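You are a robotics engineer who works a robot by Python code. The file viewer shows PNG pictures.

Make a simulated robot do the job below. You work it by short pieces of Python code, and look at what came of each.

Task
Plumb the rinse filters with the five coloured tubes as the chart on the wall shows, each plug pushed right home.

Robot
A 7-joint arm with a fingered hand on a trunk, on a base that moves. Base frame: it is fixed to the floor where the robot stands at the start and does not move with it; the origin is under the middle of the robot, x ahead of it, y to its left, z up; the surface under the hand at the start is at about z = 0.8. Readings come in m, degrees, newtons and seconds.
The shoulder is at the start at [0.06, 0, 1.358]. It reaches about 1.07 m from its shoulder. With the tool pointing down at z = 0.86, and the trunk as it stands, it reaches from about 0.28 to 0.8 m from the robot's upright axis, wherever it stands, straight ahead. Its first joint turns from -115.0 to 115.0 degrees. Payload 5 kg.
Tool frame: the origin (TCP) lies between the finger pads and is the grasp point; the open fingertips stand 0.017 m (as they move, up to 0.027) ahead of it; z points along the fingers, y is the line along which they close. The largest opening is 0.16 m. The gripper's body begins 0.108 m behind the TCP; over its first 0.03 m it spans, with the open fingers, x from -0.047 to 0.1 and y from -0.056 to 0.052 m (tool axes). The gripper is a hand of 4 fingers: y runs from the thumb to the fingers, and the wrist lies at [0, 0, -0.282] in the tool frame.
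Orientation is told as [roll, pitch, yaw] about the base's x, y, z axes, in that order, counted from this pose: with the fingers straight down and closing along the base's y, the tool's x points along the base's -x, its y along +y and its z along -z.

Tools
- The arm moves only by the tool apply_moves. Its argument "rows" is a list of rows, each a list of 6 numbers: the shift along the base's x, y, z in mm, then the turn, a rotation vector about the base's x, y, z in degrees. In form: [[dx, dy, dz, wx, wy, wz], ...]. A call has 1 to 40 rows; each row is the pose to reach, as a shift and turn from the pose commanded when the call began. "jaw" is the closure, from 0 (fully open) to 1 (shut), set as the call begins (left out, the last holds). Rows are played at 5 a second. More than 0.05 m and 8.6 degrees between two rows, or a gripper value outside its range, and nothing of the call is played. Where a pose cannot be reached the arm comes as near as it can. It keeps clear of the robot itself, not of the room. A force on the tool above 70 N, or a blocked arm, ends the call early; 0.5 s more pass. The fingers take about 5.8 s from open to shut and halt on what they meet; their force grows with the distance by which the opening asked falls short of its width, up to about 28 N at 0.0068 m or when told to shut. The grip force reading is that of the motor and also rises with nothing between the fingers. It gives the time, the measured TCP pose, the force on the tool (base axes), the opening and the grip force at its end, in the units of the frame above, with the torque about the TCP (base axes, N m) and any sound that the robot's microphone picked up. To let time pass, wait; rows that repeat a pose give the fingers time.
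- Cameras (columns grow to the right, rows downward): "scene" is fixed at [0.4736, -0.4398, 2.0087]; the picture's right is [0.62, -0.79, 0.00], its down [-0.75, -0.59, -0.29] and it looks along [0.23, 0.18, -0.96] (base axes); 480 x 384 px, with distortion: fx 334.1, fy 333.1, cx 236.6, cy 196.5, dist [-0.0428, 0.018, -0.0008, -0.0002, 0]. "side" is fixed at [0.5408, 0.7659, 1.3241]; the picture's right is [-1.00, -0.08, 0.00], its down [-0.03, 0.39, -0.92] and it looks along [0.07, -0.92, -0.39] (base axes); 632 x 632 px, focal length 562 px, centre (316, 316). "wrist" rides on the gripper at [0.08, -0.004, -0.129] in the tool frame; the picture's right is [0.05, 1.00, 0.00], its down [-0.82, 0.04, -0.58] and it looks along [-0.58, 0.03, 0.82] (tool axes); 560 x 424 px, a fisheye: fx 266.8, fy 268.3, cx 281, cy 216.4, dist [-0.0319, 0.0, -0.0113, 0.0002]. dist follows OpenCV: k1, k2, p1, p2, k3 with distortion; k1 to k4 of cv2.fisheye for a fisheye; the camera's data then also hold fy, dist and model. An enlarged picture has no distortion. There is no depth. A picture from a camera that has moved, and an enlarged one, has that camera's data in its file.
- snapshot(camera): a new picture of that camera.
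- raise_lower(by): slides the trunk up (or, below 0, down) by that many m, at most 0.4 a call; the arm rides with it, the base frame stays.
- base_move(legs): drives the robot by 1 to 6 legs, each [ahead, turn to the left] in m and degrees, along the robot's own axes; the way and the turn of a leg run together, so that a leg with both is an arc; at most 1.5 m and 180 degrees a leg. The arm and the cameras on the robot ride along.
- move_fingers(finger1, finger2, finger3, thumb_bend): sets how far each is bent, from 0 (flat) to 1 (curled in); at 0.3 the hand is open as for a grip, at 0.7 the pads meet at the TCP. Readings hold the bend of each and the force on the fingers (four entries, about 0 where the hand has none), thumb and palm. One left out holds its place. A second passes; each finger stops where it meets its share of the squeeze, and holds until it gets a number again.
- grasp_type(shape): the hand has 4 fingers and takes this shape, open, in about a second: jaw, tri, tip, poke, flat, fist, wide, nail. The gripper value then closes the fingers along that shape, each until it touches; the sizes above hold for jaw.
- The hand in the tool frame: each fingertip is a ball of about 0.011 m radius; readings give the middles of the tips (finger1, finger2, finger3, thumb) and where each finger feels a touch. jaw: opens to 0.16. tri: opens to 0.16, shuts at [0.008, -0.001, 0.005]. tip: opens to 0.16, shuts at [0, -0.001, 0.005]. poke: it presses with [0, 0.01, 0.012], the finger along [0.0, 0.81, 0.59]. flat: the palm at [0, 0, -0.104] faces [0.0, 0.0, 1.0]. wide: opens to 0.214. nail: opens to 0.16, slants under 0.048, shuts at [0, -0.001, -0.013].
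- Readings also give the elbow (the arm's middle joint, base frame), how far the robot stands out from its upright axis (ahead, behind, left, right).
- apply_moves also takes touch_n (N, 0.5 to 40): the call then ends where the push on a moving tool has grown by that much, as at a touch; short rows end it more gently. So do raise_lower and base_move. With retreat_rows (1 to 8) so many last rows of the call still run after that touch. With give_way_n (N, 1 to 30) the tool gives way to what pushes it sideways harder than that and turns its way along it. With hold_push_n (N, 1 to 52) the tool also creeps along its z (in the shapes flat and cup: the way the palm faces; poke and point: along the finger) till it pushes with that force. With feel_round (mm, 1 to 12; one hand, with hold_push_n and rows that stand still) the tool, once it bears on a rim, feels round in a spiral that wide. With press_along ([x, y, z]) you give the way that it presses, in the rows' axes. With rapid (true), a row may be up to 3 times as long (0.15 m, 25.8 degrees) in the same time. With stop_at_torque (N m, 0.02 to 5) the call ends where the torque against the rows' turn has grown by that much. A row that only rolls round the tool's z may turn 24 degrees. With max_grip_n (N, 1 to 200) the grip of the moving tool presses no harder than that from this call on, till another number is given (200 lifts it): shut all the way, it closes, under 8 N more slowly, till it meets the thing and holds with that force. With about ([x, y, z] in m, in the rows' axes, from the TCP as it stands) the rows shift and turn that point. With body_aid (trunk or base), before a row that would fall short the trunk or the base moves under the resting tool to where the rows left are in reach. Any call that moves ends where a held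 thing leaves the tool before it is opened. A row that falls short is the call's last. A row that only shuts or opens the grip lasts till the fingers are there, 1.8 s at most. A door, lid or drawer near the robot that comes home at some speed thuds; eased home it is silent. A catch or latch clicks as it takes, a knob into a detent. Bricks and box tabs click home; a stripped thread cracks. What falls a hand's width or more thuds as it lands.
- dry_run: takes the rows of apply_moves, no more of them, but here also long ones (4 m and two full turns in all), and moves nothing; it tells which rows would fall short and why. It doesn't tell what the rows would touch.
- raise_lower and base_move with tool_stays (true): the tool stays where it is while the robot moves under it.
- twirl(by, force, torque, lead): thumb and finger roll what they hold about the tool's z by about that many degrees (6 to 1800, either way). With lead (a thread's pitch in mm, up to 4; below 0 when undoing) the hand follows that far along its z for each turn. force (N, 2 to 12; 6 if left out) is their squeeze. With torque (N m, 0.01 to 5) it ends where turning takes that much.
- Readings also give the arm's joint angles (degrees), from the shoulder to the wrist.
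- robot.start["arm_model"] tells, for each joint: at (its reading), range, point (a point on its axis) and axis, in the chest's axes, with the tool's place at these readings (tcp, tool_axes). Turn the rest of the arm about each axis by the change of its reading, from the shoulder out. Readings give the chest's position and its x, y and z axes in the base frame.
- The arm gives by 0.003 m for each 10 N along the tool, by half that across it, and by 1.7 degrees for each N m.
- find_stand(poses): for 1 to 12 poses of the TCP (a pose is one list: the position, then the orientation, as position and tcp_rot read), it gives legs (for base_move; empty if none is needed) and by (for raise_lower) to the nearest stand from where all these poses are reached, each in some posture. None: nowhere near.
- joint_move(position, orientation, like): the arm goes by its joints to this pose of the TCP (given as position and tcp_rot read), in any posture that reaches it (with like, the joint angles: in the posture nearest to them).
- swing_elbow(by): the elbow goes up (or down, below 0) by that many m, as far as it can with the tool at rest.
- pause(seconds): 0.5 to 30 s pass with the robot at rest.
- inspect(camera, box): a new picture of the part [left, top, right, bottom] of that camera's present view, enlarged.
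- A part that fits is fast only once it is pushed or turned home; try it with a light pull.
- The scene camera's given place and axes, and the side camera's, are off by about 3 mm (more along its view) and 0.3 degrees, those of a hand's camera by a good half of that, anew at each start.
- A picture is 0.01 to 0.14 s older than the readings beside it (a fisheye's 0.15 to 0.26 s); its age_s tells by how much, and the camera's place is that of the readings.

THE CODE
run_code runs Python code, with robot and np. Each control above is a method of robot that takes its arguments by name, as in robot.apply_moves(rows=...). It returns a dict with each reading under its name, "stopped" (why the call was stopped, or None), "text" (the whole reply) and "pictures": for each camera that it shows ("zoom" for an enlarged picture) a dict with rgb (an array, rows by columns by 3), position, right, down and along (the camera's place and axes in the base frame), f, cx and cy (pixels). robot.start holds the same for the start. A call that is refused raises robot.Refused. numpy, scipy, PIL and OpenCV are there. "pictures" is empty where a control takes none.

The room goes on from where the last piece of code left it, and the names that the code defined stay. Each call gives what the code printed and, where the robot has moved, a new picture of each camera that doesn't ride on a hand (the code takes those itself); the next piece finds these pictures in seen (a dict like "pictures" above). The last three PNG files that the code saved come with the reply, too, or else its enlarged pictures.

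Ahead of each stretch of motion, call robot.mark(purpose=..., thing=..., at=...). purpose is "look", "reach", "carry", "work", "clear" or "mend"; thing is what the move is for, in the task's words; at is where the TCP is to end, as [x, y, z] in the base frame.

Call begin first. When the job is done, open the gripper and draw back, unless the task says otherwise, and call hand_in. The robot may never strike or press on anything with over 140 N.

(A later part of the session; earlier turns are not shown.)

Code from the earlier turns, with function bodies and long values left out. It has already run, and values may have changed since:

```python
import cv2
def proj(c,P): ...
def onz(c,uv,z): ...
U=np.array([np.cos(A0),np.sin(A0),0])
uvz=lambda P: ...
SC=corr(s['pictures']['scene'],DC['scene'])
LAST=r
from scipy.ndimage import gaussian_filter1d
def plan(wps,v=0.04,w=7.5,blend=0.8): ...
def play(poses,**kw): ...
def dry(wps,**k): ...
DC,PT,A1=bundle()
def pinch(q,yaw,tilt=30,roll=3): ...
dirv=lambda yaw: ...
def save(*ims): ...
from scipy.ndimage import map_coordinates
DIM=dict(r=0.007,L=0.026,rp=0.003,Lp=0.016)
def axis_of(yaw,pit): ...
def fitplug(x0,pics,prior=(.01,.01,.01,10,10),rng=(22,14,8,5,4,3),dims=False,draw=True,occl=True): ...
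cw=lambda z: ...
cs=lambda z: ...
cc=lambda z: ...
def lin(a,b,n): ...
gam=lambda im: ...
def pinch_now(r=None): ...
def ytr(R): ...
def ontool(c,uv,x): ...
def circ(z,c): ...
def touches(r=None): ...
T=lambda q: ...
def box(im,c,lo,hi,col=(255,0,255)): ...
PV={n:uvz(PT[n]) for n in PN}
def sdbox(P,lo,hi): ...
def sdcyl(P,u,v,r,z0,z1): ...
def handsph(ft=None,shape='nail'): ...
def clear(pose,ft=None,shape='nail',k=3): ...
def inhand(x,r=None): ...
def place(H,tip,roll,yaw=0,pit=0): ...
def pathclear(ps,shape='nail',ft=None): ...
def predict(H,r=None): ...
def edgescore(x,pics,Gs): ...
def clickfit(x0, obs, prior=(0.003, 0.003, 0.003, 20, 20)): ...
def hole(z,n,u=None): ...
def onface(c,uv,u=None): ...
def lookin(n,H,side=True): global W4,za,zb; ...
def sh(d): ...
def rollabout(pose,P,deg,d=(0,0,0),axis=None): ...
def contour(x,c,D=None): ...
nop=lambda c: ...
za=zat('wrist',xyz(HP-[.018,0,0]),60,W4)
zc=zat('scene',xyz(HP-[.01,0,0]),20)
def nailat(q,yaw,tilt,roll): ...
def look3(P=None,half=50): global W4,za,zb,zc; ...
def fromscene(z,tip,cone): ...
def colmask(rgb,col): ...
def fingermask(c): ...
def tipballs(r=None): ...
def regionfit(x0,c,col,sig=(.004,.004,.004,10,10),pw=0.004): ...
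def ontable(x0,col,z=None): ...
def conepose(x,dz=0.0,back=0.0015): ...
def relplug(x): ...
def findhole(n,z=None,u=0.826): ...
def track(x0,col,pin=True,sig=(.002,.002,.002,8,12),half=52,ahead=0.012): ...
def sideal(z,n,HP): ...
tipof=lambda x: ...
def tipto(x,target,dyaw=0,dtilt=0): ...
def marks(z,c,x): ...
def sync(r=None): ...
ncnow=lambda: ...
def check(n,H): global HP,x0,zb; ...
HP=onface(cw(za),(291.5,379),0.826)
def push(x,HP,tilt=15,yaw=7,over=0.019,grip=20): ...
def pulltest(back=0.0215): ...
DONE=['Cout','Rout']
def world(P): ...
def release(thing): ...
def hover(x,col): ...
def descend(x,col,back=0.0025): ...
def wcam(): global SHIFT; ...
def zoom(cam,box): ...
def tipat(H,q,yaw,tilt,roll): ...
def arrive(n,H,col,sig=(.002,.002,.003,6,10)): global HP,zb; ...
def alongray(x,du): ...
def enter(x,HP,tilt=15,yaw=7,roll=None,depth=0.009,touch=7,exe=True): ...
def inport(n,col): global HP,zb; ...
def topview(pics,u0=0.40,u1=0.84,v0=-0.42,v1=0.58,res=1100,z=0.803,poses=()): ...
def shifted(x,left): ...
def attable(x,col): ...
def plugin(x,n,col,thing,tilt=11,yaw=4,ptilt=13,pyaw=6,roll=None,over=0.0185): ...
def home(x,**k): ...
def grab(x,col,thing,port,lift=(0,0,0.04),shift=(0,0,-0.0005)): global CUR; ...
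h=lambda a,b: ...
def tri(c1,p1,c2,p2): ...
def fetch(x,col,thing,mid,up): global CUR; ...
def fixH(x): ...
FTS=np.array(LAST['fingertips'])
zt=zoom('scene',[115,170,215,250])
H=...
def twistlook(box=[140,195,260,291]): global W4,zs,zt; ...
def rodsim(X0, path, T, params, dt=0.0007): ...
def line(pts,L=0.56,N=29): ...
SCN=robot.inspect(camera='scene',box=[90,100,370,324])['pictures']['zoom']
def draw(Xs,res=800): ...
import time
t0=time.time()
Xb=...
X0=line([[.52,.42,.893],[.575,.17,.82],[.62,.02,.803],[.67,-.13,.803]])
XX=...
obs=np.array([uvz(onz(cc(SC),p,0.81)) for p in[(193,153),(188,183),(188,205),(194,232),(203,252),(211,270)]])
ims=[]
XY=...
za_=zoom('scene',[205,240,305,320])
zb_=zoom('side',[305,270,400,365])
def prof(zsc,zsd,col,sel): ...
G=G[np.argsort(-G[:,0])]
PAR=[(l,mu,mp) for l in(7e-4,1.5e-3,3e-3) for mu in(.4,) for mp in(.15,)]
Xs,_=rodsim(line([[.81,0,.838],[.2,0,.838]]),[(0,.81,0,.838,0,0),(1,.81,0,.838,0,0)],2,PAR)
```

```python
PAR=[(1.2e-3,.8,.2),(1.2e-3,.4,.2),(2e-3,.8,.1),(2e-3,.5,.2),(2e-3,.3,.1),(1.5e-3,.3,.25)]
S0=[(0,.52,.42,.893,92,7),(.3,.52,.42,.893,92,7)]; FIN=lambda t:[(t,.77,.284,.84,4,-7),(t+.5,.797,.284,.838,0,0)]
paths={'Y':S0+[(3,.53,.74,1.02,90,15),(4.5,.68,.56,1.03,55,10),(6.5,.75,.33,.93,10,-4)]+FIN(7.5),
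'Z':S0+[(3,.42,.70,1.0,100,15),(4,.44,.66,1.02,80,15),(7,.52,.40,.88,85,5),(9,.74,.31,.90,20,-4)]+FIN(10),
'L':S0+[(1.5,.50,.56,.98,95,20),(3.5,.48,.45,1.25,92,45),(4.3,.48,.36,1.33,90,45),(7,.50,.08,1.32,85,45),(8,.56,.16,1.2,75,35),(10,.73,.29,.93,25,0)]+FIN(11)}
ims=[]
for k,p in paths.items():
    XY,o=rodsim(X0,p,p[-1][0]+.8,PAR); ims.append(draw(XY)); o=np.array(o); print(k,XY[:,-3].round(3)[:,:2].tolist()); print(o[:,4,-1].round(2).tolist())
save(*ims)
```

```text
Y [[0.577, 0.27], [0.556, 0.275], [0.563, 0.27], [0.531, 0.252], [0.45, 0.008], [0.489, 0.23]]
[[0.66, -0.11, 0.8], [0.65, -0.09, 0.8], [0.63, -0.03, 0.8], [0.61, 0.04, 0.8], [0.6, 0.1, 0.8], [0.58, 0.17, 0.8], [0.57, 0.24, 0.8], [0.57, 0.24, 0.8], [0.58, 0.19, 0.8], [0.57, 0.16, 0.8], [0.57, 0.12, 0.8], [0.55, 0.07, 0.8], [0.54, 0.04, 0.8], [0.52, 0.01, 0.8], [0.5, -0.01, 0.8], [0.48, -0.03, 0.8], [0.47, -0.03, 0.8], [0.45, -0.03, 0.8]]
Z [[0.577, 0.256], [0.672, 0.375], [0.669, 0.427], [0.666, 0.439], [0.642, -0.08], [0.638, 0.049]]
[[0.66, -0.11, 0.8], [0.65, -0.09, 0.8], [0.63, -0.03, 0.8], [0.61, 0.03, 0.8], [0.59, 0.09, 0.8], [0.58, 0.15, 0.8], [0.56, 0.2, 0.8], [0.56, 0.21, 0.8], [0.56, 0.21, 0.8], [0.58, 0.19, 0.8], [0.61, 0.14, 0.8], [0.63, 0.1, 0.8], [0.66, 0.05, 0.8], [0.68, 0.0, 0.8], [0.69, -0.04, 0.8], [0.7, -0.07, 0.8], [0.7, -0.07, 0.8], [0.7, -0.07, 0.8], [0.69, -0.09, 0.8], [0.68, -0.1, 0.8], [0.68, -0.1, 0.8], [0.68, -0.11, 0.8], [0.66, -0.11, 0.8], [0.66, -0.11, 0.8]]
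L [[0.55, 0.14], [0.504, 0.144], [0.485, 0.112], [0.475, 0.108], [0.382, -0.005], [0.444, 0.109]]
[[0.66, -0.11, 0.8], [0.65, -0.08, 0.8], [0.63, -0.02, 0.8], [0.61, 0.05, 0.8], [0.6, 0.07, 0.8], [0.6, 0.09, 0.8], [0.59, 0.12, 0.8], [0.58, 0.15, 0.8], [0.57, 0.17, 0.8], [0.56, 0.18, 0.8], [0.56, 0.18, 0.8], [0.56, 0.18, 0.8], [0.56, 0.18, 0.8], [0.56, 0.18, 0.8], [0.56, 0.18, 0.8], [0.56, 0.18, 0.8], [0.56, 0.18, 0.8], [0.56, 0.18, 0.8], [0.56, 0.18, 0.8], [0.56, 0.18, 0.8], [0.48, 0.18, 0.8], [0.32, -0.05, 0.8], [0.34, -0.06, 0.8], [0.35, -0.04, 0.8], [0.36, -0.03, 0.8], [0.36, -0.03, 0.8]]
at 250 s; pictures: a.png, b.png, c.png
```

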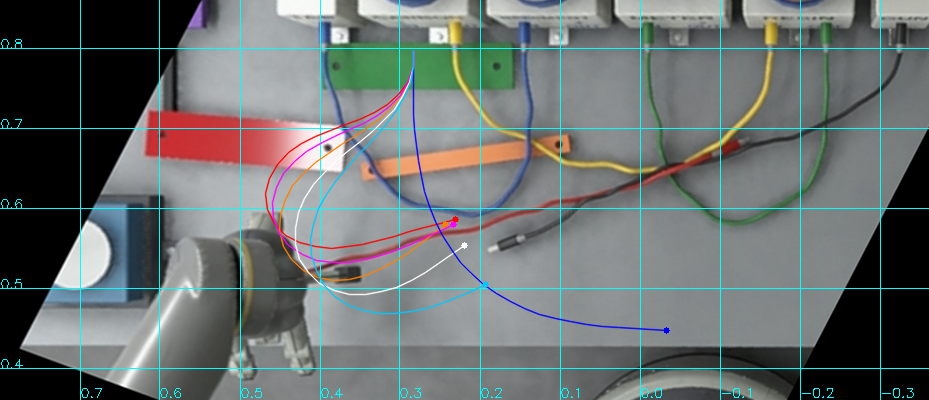

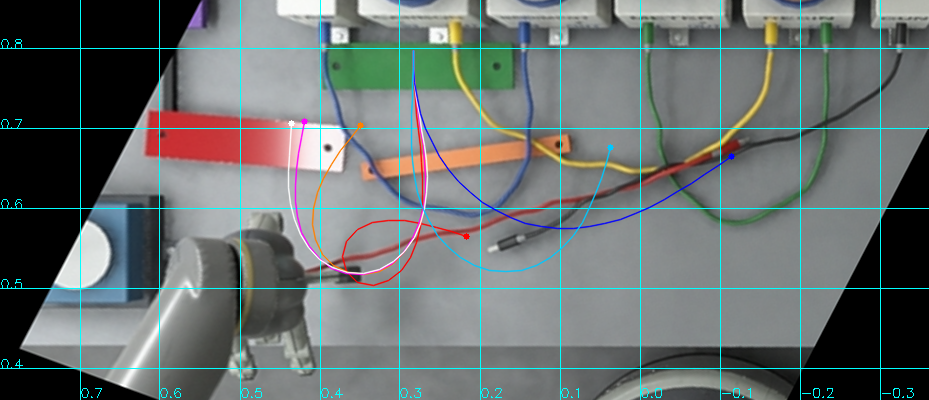

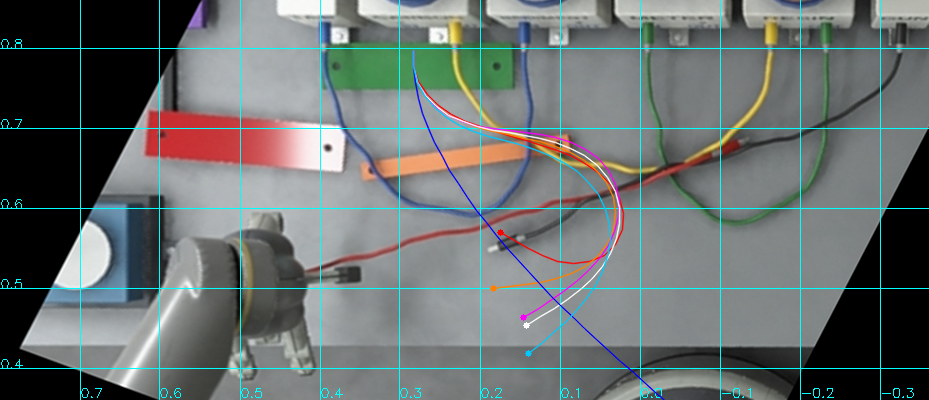

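```python
wpB=[nailat([0.51,0.58,0.965],94,26,2),nailat([0.51,0.64,0.985],93,27,2)]
r=play(plan(wpB,v=.011,w=4)); twistlook([125,165,245,261])
```

```text
t 255.4 stop None tcp [0.5086 0.6315 0.981 ] rot [1.8, -27.1, 68.4] F [ 0.4 -0.4  0.2] w 0.0001 g 4.7 ff [0.0, 1.3, 0.0, 0.0, 1.4, 0.0]
   q [-45.4, 58.6, -42.1, 74.0, -89.8, -68.4, 22.8] tips [-0.0003  0.0087 -0.011 ] [ 0.     -0.0144 -0.0127] chest 1.2118 {'touch': [None, [-0.0029, 0.0004, -0.0076], None, [-0.0042, -0.0052, -0.0063]], "joints allow a turn about the tool's z of": [140.0, -190.0]}
at 255 s; pictures: scene, side, a.png, b.png, c.png
```

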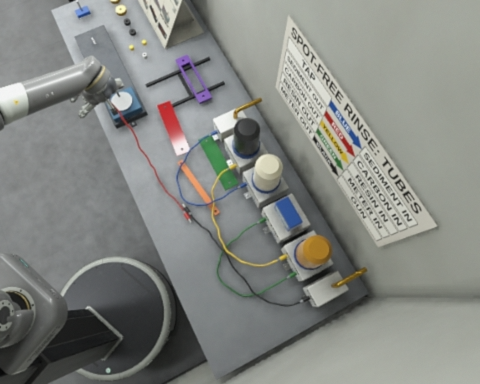

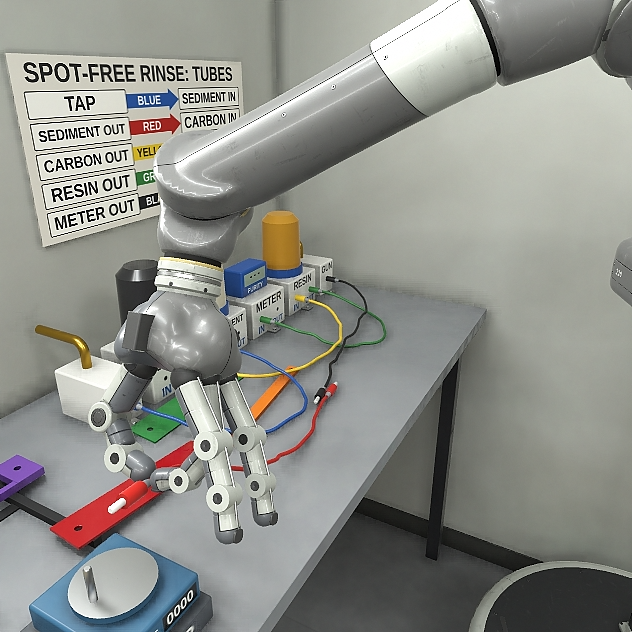

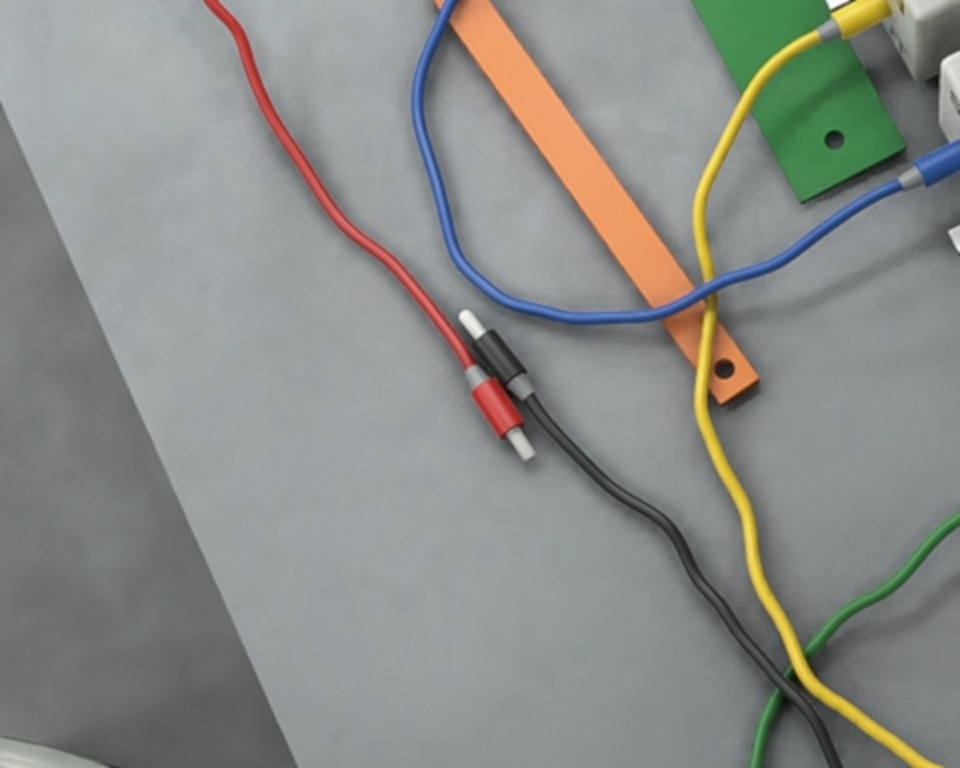

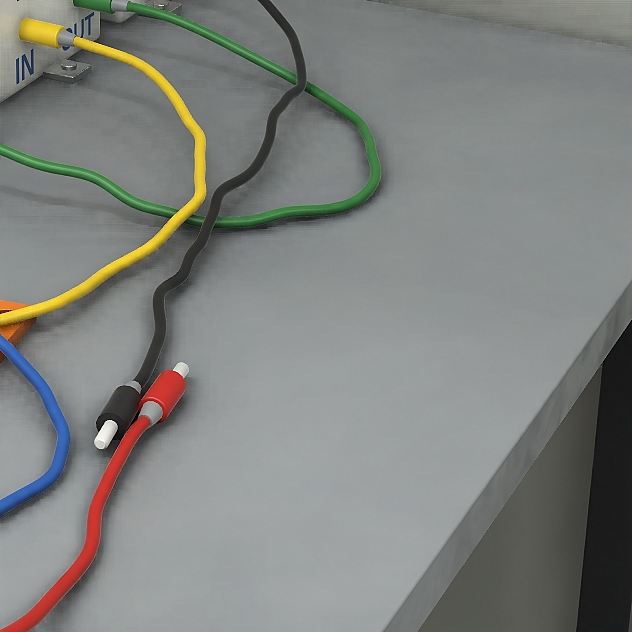

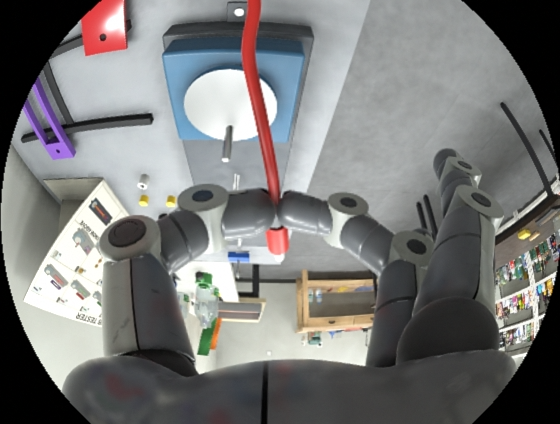

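```python
xr=fromscene(zt,h(529,459),h(472,368)); xk=fromscene(zt,h(463,312),h(528,396)); print(xr,xk)
X0=line([(0.51,0.64,0.985),(0.52,0.42,0.85),(0.545,0.25,0.803),(0.562,0.11,0.803)],L=0.575); print(X0[-1])
S0=[(0,.51,.64,.985,93,18),(.5,.51,.64,.985,93,18)]
paths={'a':S0+[(2.0,.66,.52,1.02,60,10),(4.5,.75,.33,.93,10,-4)]+FIN(5.5),
'b':S0+[(1.5,.48,.74,1.02,93,18),(3.2,.67,.56,1.03,55,10),(5.5,.75,.33,.93,10,-4)]+FIN(6.5),
'c':S0+[(1.7,.52,.78,1.02,90,18),(3.2,.67,.60,1.03,55,10),(5.5,.75,.33,.93,10,-4)]+FIN(6.5)}
SCN=robot.inspect(camera='scene',box=[90,100,370,324])['pictures']['zoom']; ims=[]
for k,p in paths.items():
    XY,o=rodsim(X0,p,p[-1][0]+.8,PAR); ims.append(draw(XY)); o=np.array(o); print(k,XY[:,-3].round(3)[:,:2].tolist())
save(*ims)
```

```text
len 0.05199854662860919
len 0.05196467670122124
[  0.5778   0.1325   0.8058 -84.3526   0.    ] [  0.5888   0.1536   0.8058 100.89     0.    ]
[0.5617 0.1125 0.803 ]
a [[0.555, 0.157], [0.537, 0.159], [0.544, 0.154], [0.534, 0.145], [0.482, -0.007], [0.539, 0.125]]
b [[0.537, 0.257], [0.523, 0.262], [0.533, 0.257], [0.517, 0.249], [0.417, 0.029], [0.489, 0.217]]
c [[0.539, 0.293], [0.524, 0.3], [0.535, 0.295], [0.509, 0.286], [0.394, 0.047], [0.46, 0.261]]
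at 255 s; pictures: a.png, b.png, c.png
```

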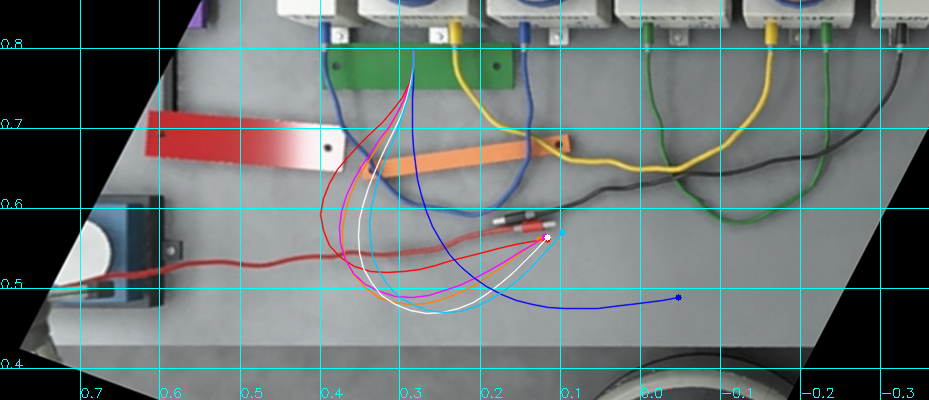

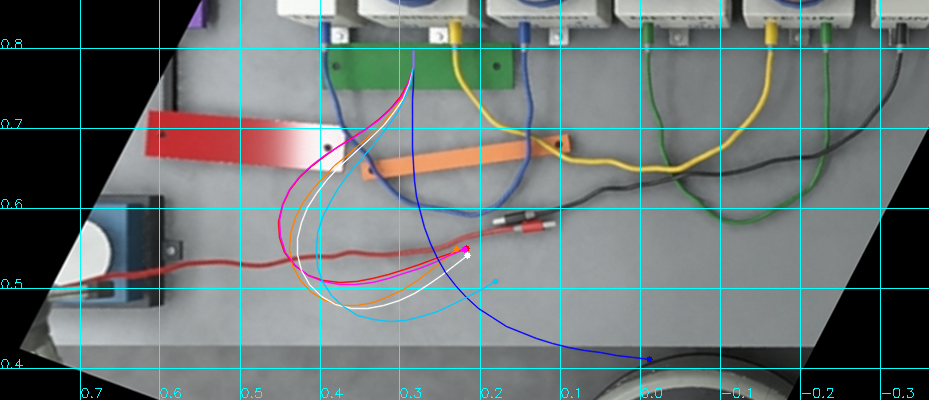

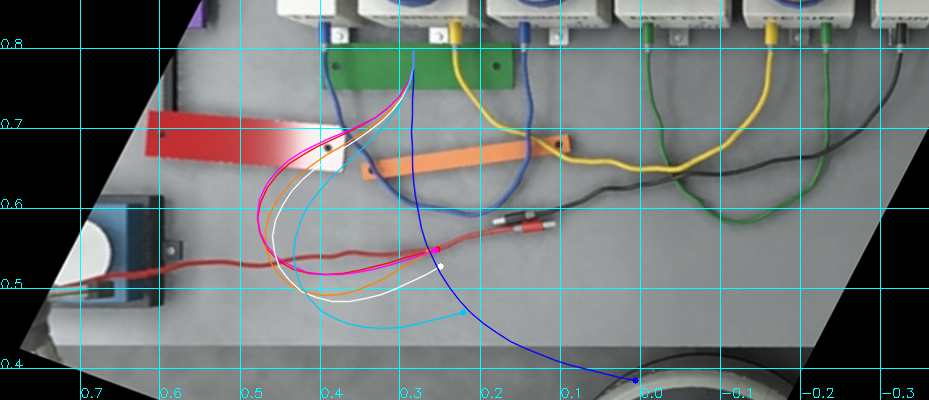

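```python
robot.mark(purpose='carry',thing='red tube plug to CARBON IN',at=(PT['Cin']-0.06*U).tolist())
wp=[nailat([.48,.745,1.02],93,27,2),nailat([.67,.56,1.03],53,20,3),nailat([.735,.39,.955],20,12,5)]
ps=plan(wp,v=.018,w=5); d=dry(wp); print(pathclear(ps),d)
if 'every row' in d: r=play(ps); twistlook([115,135,235,231])
for yaw,tilt,roll in[(2,8,8),(4,12,8),(4,12,11),(7,15,5),(7,15,8),(7,15,11),(7,17,11),(7,17,13)]:
    print(yaw,tilt,roll,clear(nailat([0.802,PV['Cin'][1],0.837],yaw,tilt,roll),ft=FTS,k=4))
```

```text
(99.8, 'th-can') every row is in reach

t 262.5 stop None tcp [0.7276 0.3876 0.9529] rot [5.0, -12.2, -4.9] F [0.7 1.  0.5] w 0.0001 g 5.3 ff [0.1, 1.5, 0.0, 0.0, 2.1, 0.0]
   q [-28.5, 67.8, -53.3, 64.5, -98.7, -71.0, 88.2] tips [-0.0002  0.0097 -0.0099] [ 0.     -0.0144 -0.0127] chest 1.2118 {'touch': [None, [-0.0032, 0.0024, -0.007], None, [-0.0057, -0.0043, -0.006]], "joints allow a turn about the tool's z of": [80.0, -260.0]}
2 8 8 [('f3-block', -6.8), ('f3-plug', -6.8), ('fin-can', -6.5), ('th-plug', 8.1)]
4 12 8 [('f3-plug', -5.2), ('f3-block', -2.4), ('fin-can', 1.8), ('th-plug', 7.5)]
4 12 11 [('f3-block', -2.6), ('f3-plug', -0.7), ('fin-can', -0.5), ('th-plug', 6.3)]
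7 15 5 [('f3-plug', -8.0), ('f3-block', 3.0), ('th-plug', 7.8), ('fin-can', 11.0)]
7 15 8 [('f3-plug', -3.9), ('f3-block', 3.0), ('th-plug', 6.5), ('fin-can', 7.8)]
7 15 11 [('f3-plug', 0.5), ('f3-block', 2.8), ('fin-can', 5.4), ('th-plug', 5.4)]
7 17 11 [('f3-plug', 1.2), ('f3-block', 2.9), ('th-plug', 5.4), ('fin-can', 9.8)]
7 17 13 [('f3-block', 2.8), ('f3-plug', 4.3), ('th-plug', 4.9), ('fin-can', 8.7)]
at 263 s; pictures: scene, side, a.png, b.png, c.png
```

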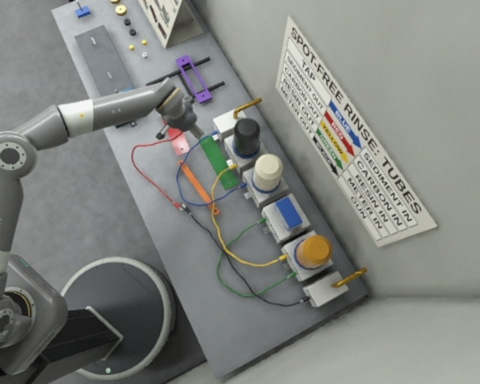

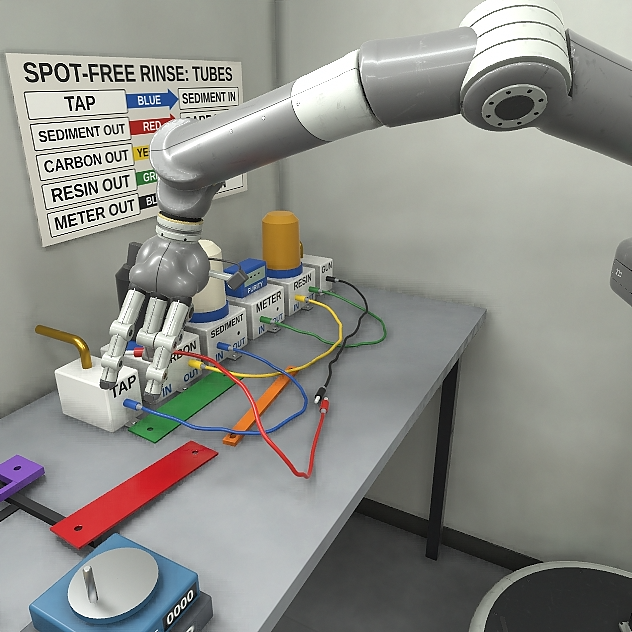

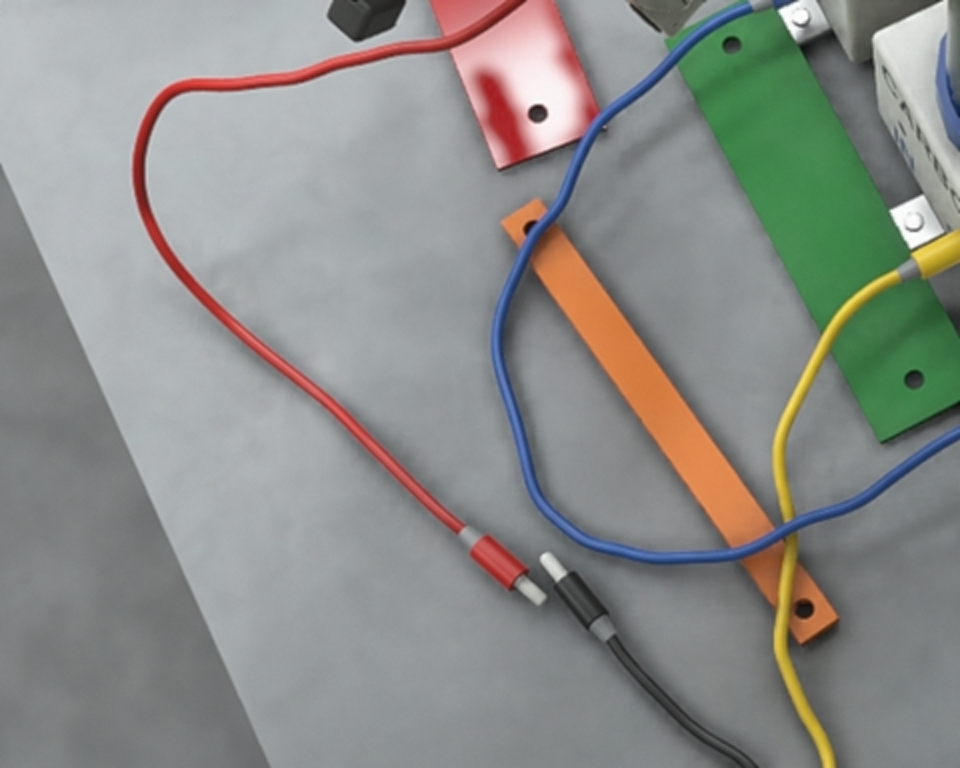

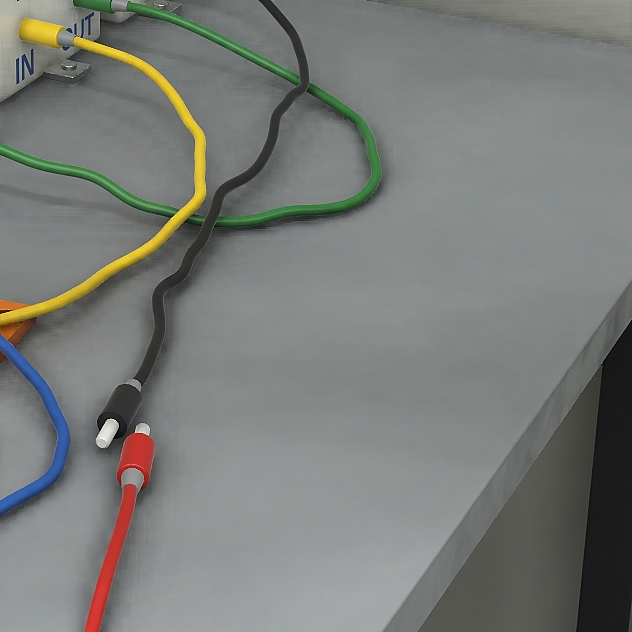

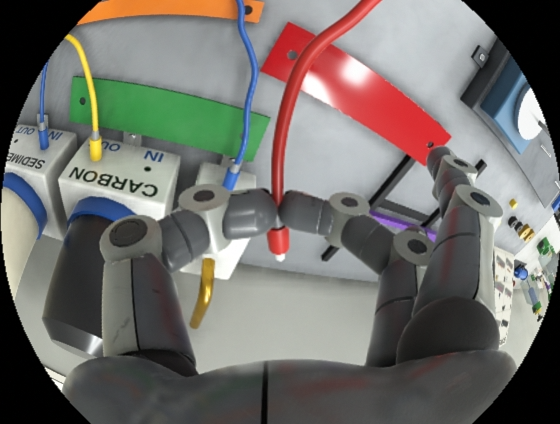

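```python
wcam(); xg=track(predict(H),'r',sig=(.002,.003,.003,6,8)); H=fixH(xg); print(H)
wp=[tipat(H,[0.785,0.288,0.885],4,10,9),tipat(H,PV['Cin']+[-0.02,0.002,0.012],2,9,10),tipat(H,PV['Cin']+[-0.009,0.002,0.0],2,9,10)]
ps=plan(wp,v=.016,w=5); d=dry(wp); print(pathclear(ps),d)
if 'every row' in d and pathclear(ps)[0]>-1:
    r=play(ps+[ps[-1]]); x1=arrive('Cin',H,'r'); print(LAST['fingertips'])
```

```text
region [ 0.7546  0.3992  0.9514 26.0584 -1.0906] 0.62
plug [ 0.753   0.3984  0.9527 25.8298 -2.1523] rms px 0.47 
nail corners vs rear face (ahead, left, up) mm [-7.3 -0.5  1.7] rel tilt/yaw [14.8  5.3]
pin tip [0.7789 0.411  0.9517]
(array([-0.0522,  0.0028,  0.0104]), array([-0.9625,  0.092 ,  0.2554]))
(3.3, 'f3-plug') every row is in reach

t 265.7 stop None tcp [0.766  0.2786 0.8401] rot [10.0, -9.4, -23.2] F [-0.2 -0.1  0.1] w 0.0001 g 5.7 ff [0.0, 1.4, 0.1, 0.0, 2.3, 0.0]
   q [-17.1, 76.6, -49.9, 64.0, -91.1, -65.5, 89.4] tips [-0.0002  0.0097 -0.0099] [ 0.     -0.0128 -0.0136] chest 1.2121 {'touch': [None, [-0.0026, 0.0018, -0.0061], None, [-0.0058, -0.0046, -0.0051]], "joints allow a turn about the tool's z of": [80.0, -260.0]}
hole [0.826  0.2856 0.8382] score 0.60 px [310.7433 338.0583]
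region [ 0.7921  0.2801  0.8404  8.6844 -3.6629] 0.5
plug [ 0.7912  0.28    0.8411  8.4597 -3.8428] rms px 0.44 
depth factor 0.9925
plug [ 0.7903  0.2798  0.8418  8.5944 -4.    ] rms px 0.37 
nail corners vs rear face (ahead, left, up) mm [-4.1 -0.4 -0.6] rel tilt/yaw [14.6  5.2]
tip-hole [-0.0073 -0.0016  0.0016] (array([-0.6, -0.4,  0.1]), array([ 0.3, -0.3, -0.6]), array([0.2, 0.4, 0.2]))
[[0.0291, 0.0964, 0.0024], [-0.0002, 0.0097, -0.0099], [-0.0295, 0.097, 0.0038], [0.0, -0.0128, -0.0136]]
at 267 s; pictures: scene, side, a.png, b.png, c.png
```

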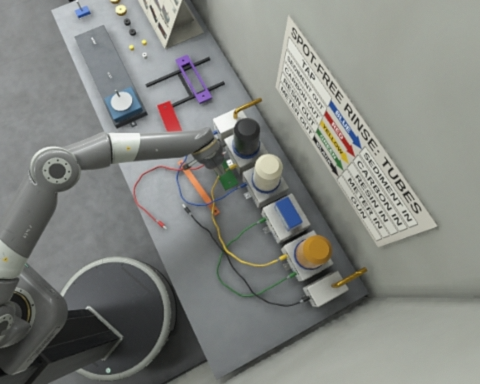

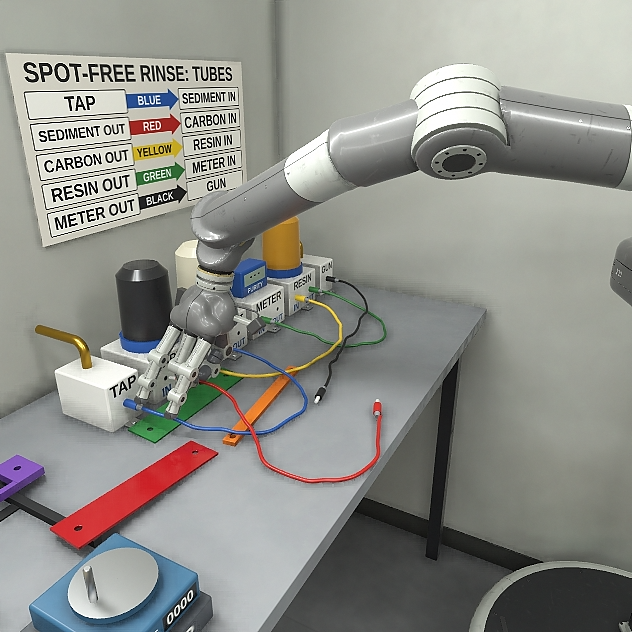

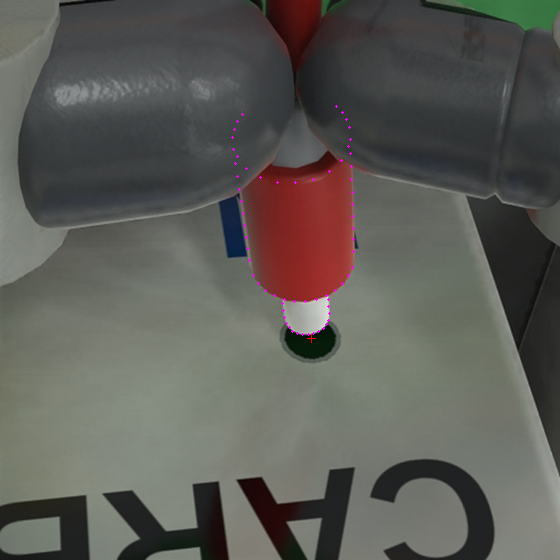

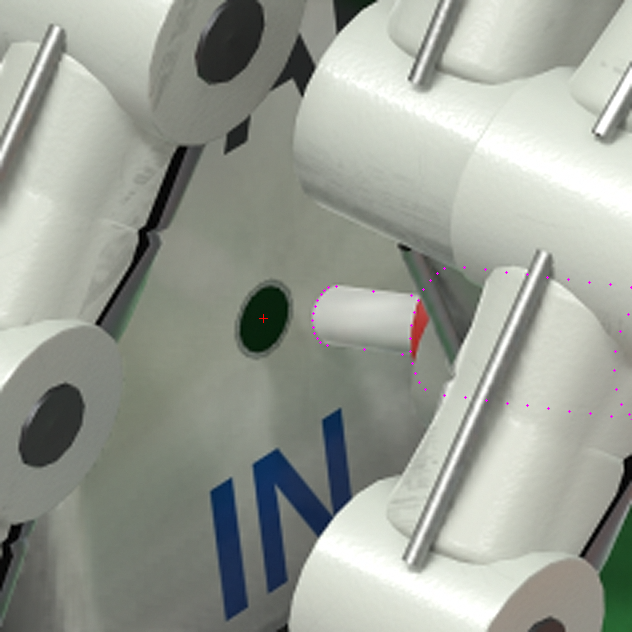

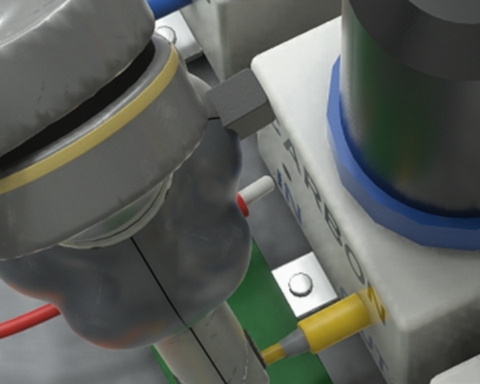

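```python
x2,im=plugin(x1,'Cin','r','red tube plug into CARBON IN',tilt=13,yaw=4,ptilt=16,pyaw=7,roll=10.5,over=0.018)
if im is not None: look3(HP-[.016,0,0],52); save(za,im,zc)
print(DONE)
```

```text
(-0.1, 'f3-plug') [('f3-plug', 1.2), ('f3-block', 2.1), ('fin-can', 6.1)]
t 269.4 stop None tcp [0.7787 0.2872 0.835 ] rot [11.1, -12.3, -22.9] F [-6.  -1.1  0.2] w 0.0001 g 11.9 ff [0.0, 3.1, 0.6, 0.0, 8.2, 0.0]
   q [-17.0, 77.8, -49.6, 62.9, -89.7, -62.1, 86.8] tips [-0.0004  0.0088 -0.0104] [ 0.     -0.0128 -0.0136] chest 1.212 {'touch': [None, [-0.0039, 0.0016, -0.0069], [-0.0287, 0.0915, 0.0119], [-0.0066, -0.0042, -0.0044]], "joints allow a turn about the tool's z of": [80.0, -260.0]}
[None, array([0.7809, 0.2875, 0.8427]), array([0.8032, 0.3799, 0.8469]), array([0.7845, 0.2824, 0.8398])]
hole [0.826  0.2855 0.8379] score 0.45 px [278.2072 339.935 ]
from grip and hole [ 0.8005  0.2858  0.8375 -0.6575  0.8018]
plug [ 0.8035  0.2855  0.8375 -0.3344  1.015 ] rms px 0.52 
nail corners vs rear face (ahead, left, up) mm [-4.4  0.4 -0.6] rel tilt/yaw [10.8 -3.5]
tip-hole [ 0.0063 -0.0001  0.0002]
rear off [ 0.0001 -0.0006] to go 0.009676995518248521 [('f3-plug', 1.2), ('f3-block', 7.5), ('th-plug', 9.6)]
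t 273.8 stop None tcp [0.7914 0.2891 0.8327] rot [11.0, -15.4, -19.4] F [-40.2  -3.5   2. ] w 0.0001 g 20.4 ff [0.1, 18.8, 0.9, 0.1, 27.7, 0.1]
   q [-15.8, 78.8, -49.2, 61.1, -88.5, -59.9, 81.1] tips [-0.0004  0.0088 -0.0104] [ 0.     -0.0128 -0.0136] chest 1.212 {'touch': [None, [-0.0014, 0.0033, -0.0093], [-0.0278, 0.0897, 0.0118], [-0.0048, -0.0039, -0.0046]], "joints allow a turn about the tool's z of": [80.0, -250.0], 'heard': 'snap'}
[None, array([0.79  , 0.2905, 0.8425]), array([0.809 , 0.3813, 0.8454]), array([0.7954, 0.2847, 0.8376])]
t 275.1 stop None tcp [0.789  0.2853 0.833 ] rot [11.2, -16.0, -20.3] F [ 3.4  2.1 -2. ] w 0.0001 g 20.0 ff [0.1, 4.3, 0.0, 0.0, 9.5, 0.0]
   q [-17.4, 77.3, -49.2, 65.0, -87.6, -58.1, 78.9] tips [ 0.      0.0079 -0.0113] [ 0.     -0.0128 -0.0136] chest 1.2107 {'touch': [None, [-0.0054, 0.0019, -0.0079], None, [-0.0074, -0.0037, -0.0042]], "joints allow a turn about the tool's z of": [90.0, -250.0]}
['Cout', 'Rout', 'Rin', 'Min', 'tap', 'Sin', 'gun', 'Cin']
at 276 s; pictures: scene, side, a.png, b.png, c.png
```

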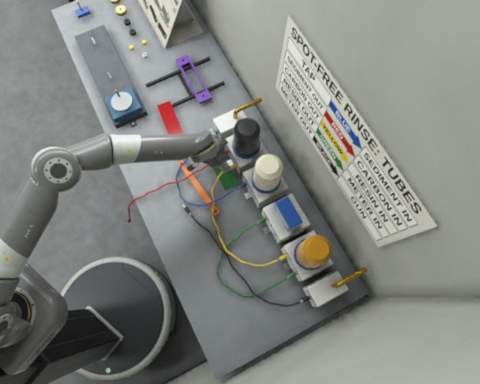

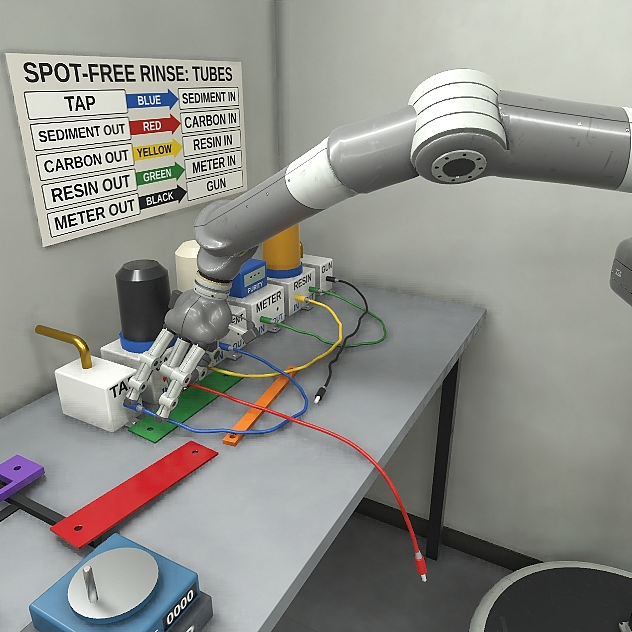

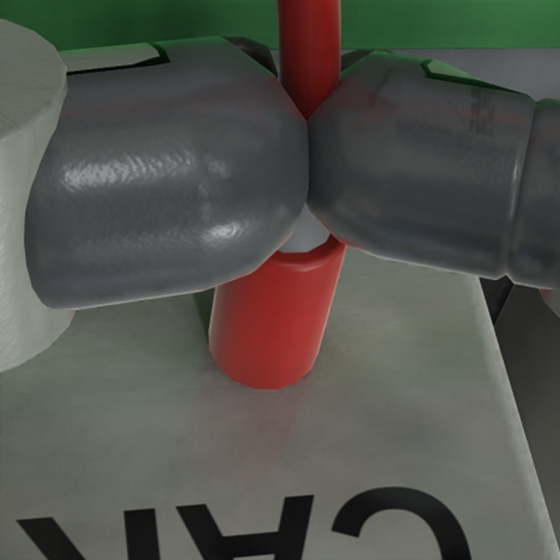

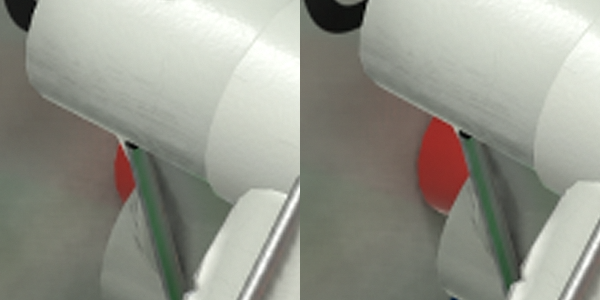

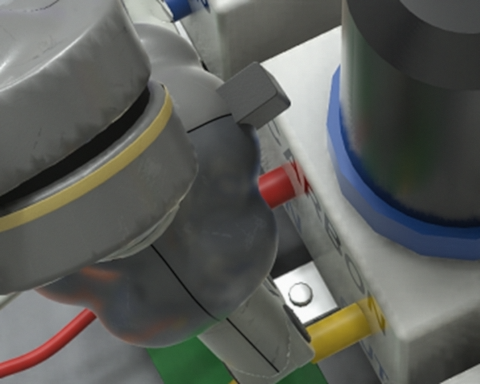

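```python
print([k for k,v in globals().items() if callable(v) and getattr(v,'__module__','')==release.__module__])
zt=zoom('scene',[95,182,170,242]); zs=zoom('side',[375,510,465,600]); zs2=zoom('side',[300,400,500,600])
save(cv2.resize(zt['rgb'],None,fx=2,fy=2,interpolation=cv2.INTER_CUBIC),zs,zs2)
print(robot.start['arm_model'])
```

```text
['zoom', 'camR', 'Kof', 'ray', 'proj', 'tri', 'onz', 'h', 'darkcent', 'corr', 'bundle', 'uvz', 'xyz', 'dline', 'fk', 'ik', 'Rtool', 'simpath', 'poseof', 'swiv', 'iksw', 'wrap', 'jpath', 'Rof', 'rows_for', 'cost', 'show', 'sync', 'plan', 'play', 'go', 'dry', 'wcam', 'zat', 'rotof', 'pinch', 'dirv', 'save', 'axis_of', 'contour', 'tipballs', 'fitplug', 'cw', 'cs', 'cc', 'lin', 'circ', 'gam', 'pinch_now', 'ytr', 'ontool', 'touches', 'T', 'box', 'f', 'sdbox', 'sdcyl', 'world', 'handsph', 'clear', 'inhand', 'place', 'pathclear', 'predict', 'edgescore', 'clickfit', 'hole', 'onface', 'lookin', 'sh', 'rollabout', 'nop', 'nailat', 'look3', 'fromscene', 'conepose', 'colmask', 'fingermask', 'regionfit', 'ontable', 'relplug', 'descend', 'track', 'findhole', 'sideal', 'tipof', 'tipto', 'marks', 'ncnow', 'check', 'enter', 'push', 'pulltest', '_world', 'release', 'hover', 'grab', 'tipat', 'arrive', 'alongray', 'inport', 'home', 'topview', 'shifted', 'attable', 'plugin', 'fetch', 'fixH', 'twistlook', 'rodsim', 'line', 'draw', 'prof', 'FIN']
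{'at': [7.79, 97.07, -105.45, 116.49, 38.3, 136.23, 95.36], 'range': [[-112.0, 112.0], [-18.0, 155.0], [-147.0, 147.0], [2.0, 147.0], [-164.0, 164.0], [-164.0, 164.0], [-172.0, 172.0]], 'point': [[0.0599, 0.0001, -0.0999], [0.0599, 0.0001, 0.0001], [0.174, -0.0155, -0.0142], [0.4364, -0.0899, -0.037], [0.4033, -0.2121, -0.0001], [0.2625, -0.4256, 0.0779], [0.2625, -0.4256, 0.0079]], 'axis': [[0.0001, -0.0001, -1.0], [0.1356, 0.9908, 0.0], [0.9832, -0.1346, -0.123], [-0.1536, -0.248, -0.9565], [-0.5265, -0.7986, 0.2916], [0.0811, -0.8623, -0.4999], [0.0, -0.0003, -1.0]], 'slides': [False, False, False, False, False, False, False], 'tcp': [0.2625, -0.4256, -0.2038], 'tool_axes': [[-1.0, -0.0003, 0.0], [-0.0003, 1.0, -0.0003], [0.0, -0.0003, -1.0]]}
at 276 s; pictures: a.png, b.png, c.png
```

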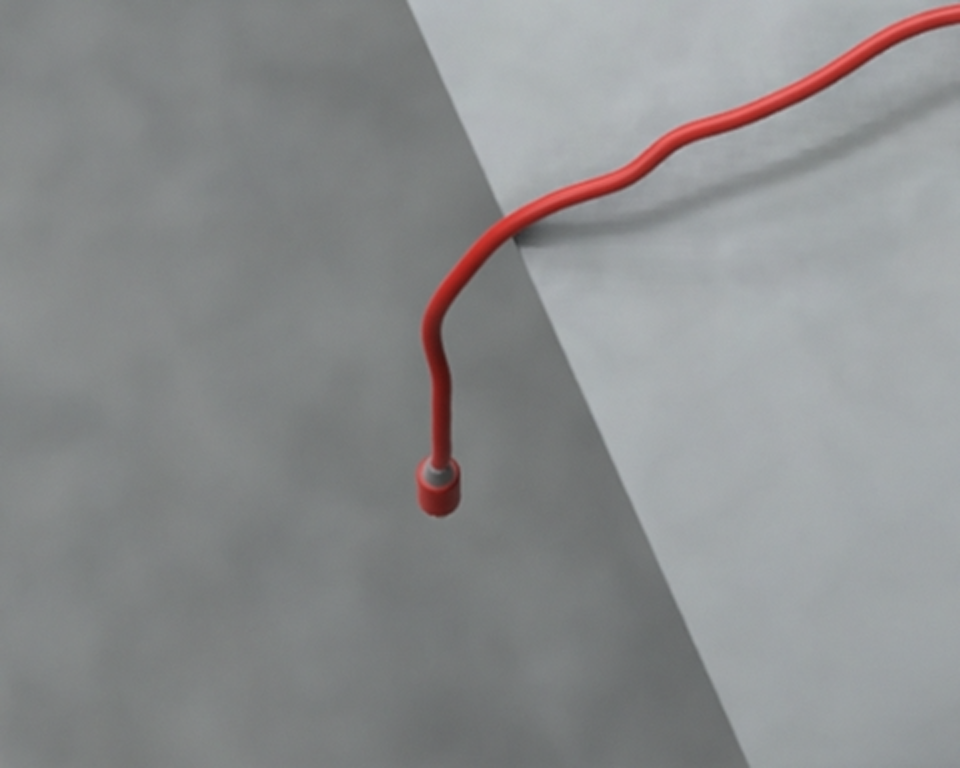

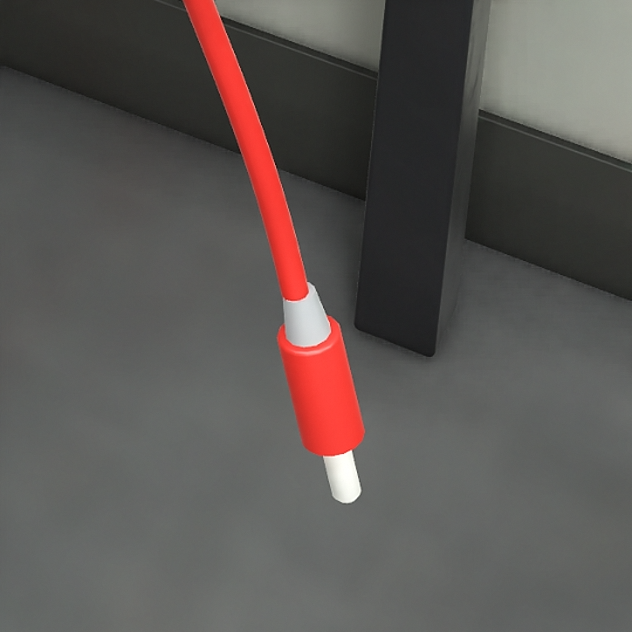

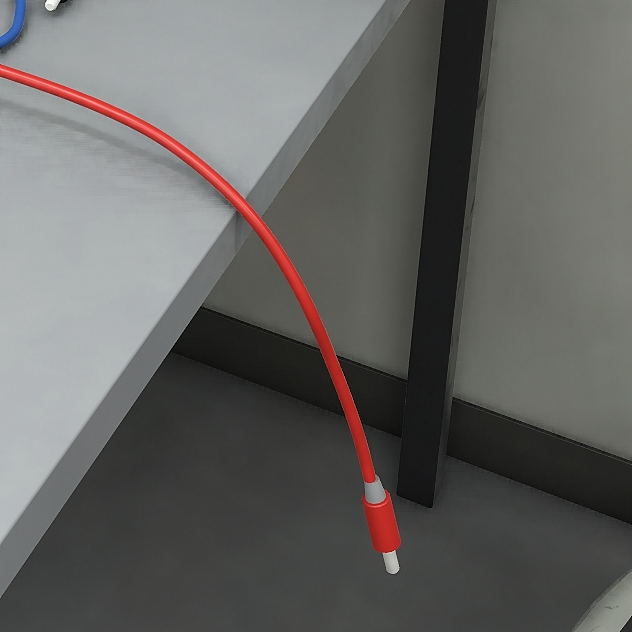

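```python
c1,c2=cs(zs),cc(zt)
xh=clickfit(np.array([.34,.23,.68,-140,-60.]),[(c1,'rear',(315,355)),(c1,'front',(338,455)),(c1,'tip',(348,503)),(c1,-DIM['L']/2-.011,(298,290)),(c2,'rear',h(438,494)),(c2,'front',h(438,517)),(c2,-DIM['L']/2-.011,h(441,465))],prior=(.3,.3,.3,200,200))
print(xh); xh,i1=fitplug(xh,[c1,nop(c2)],prior=(.003,.003,.003,5,5),rng=(6,4,3)); save(i1)
```

```text
[   0.3488    0.2766    0.6382 -187.6659  -72.7014]
plug [   0.3488    0.2772    0.6389 -185.8746  -72.9237] rms px 0.40
at 276 s; pictures: a.png
```

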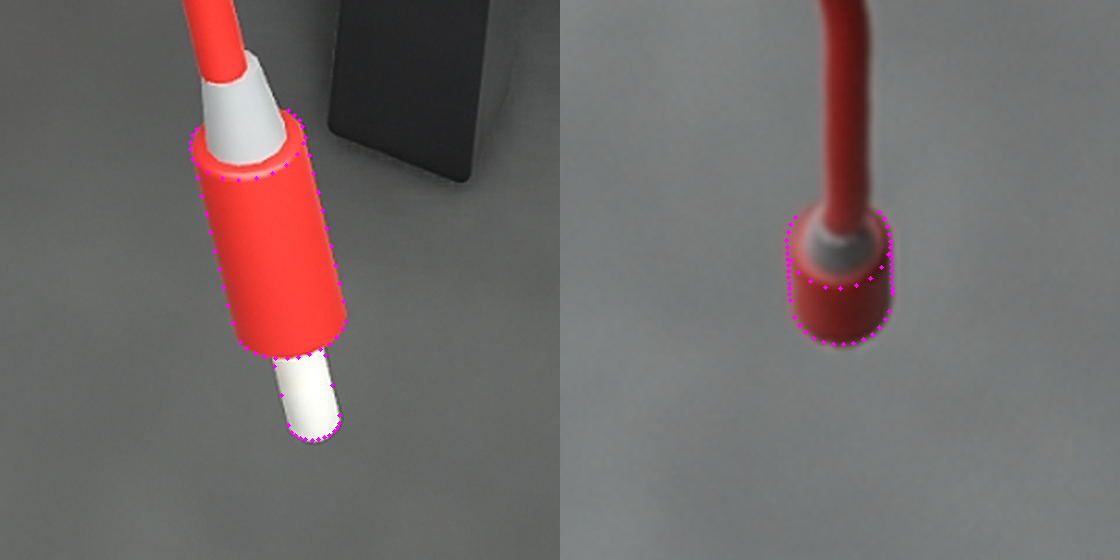

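```python
zt=zoom('scene',[155,180,235,244]); zs=zoom('side',[270,350,370,450])
save(cv2.resize(zt['rgb'],None,fx=2,fy=2,interpolation=cv2.INTER_CUBIC),zs,np.hstack([topview([cc(zt)],0.43,0.72,0.03,0.25,2400,poses=[conepose(np.r_[xk[:3],y,0],-0.002,0.002)]) for y in (101,88)]))
```

```text
at 276 s; pictures: a.png, b.png, c.png
```

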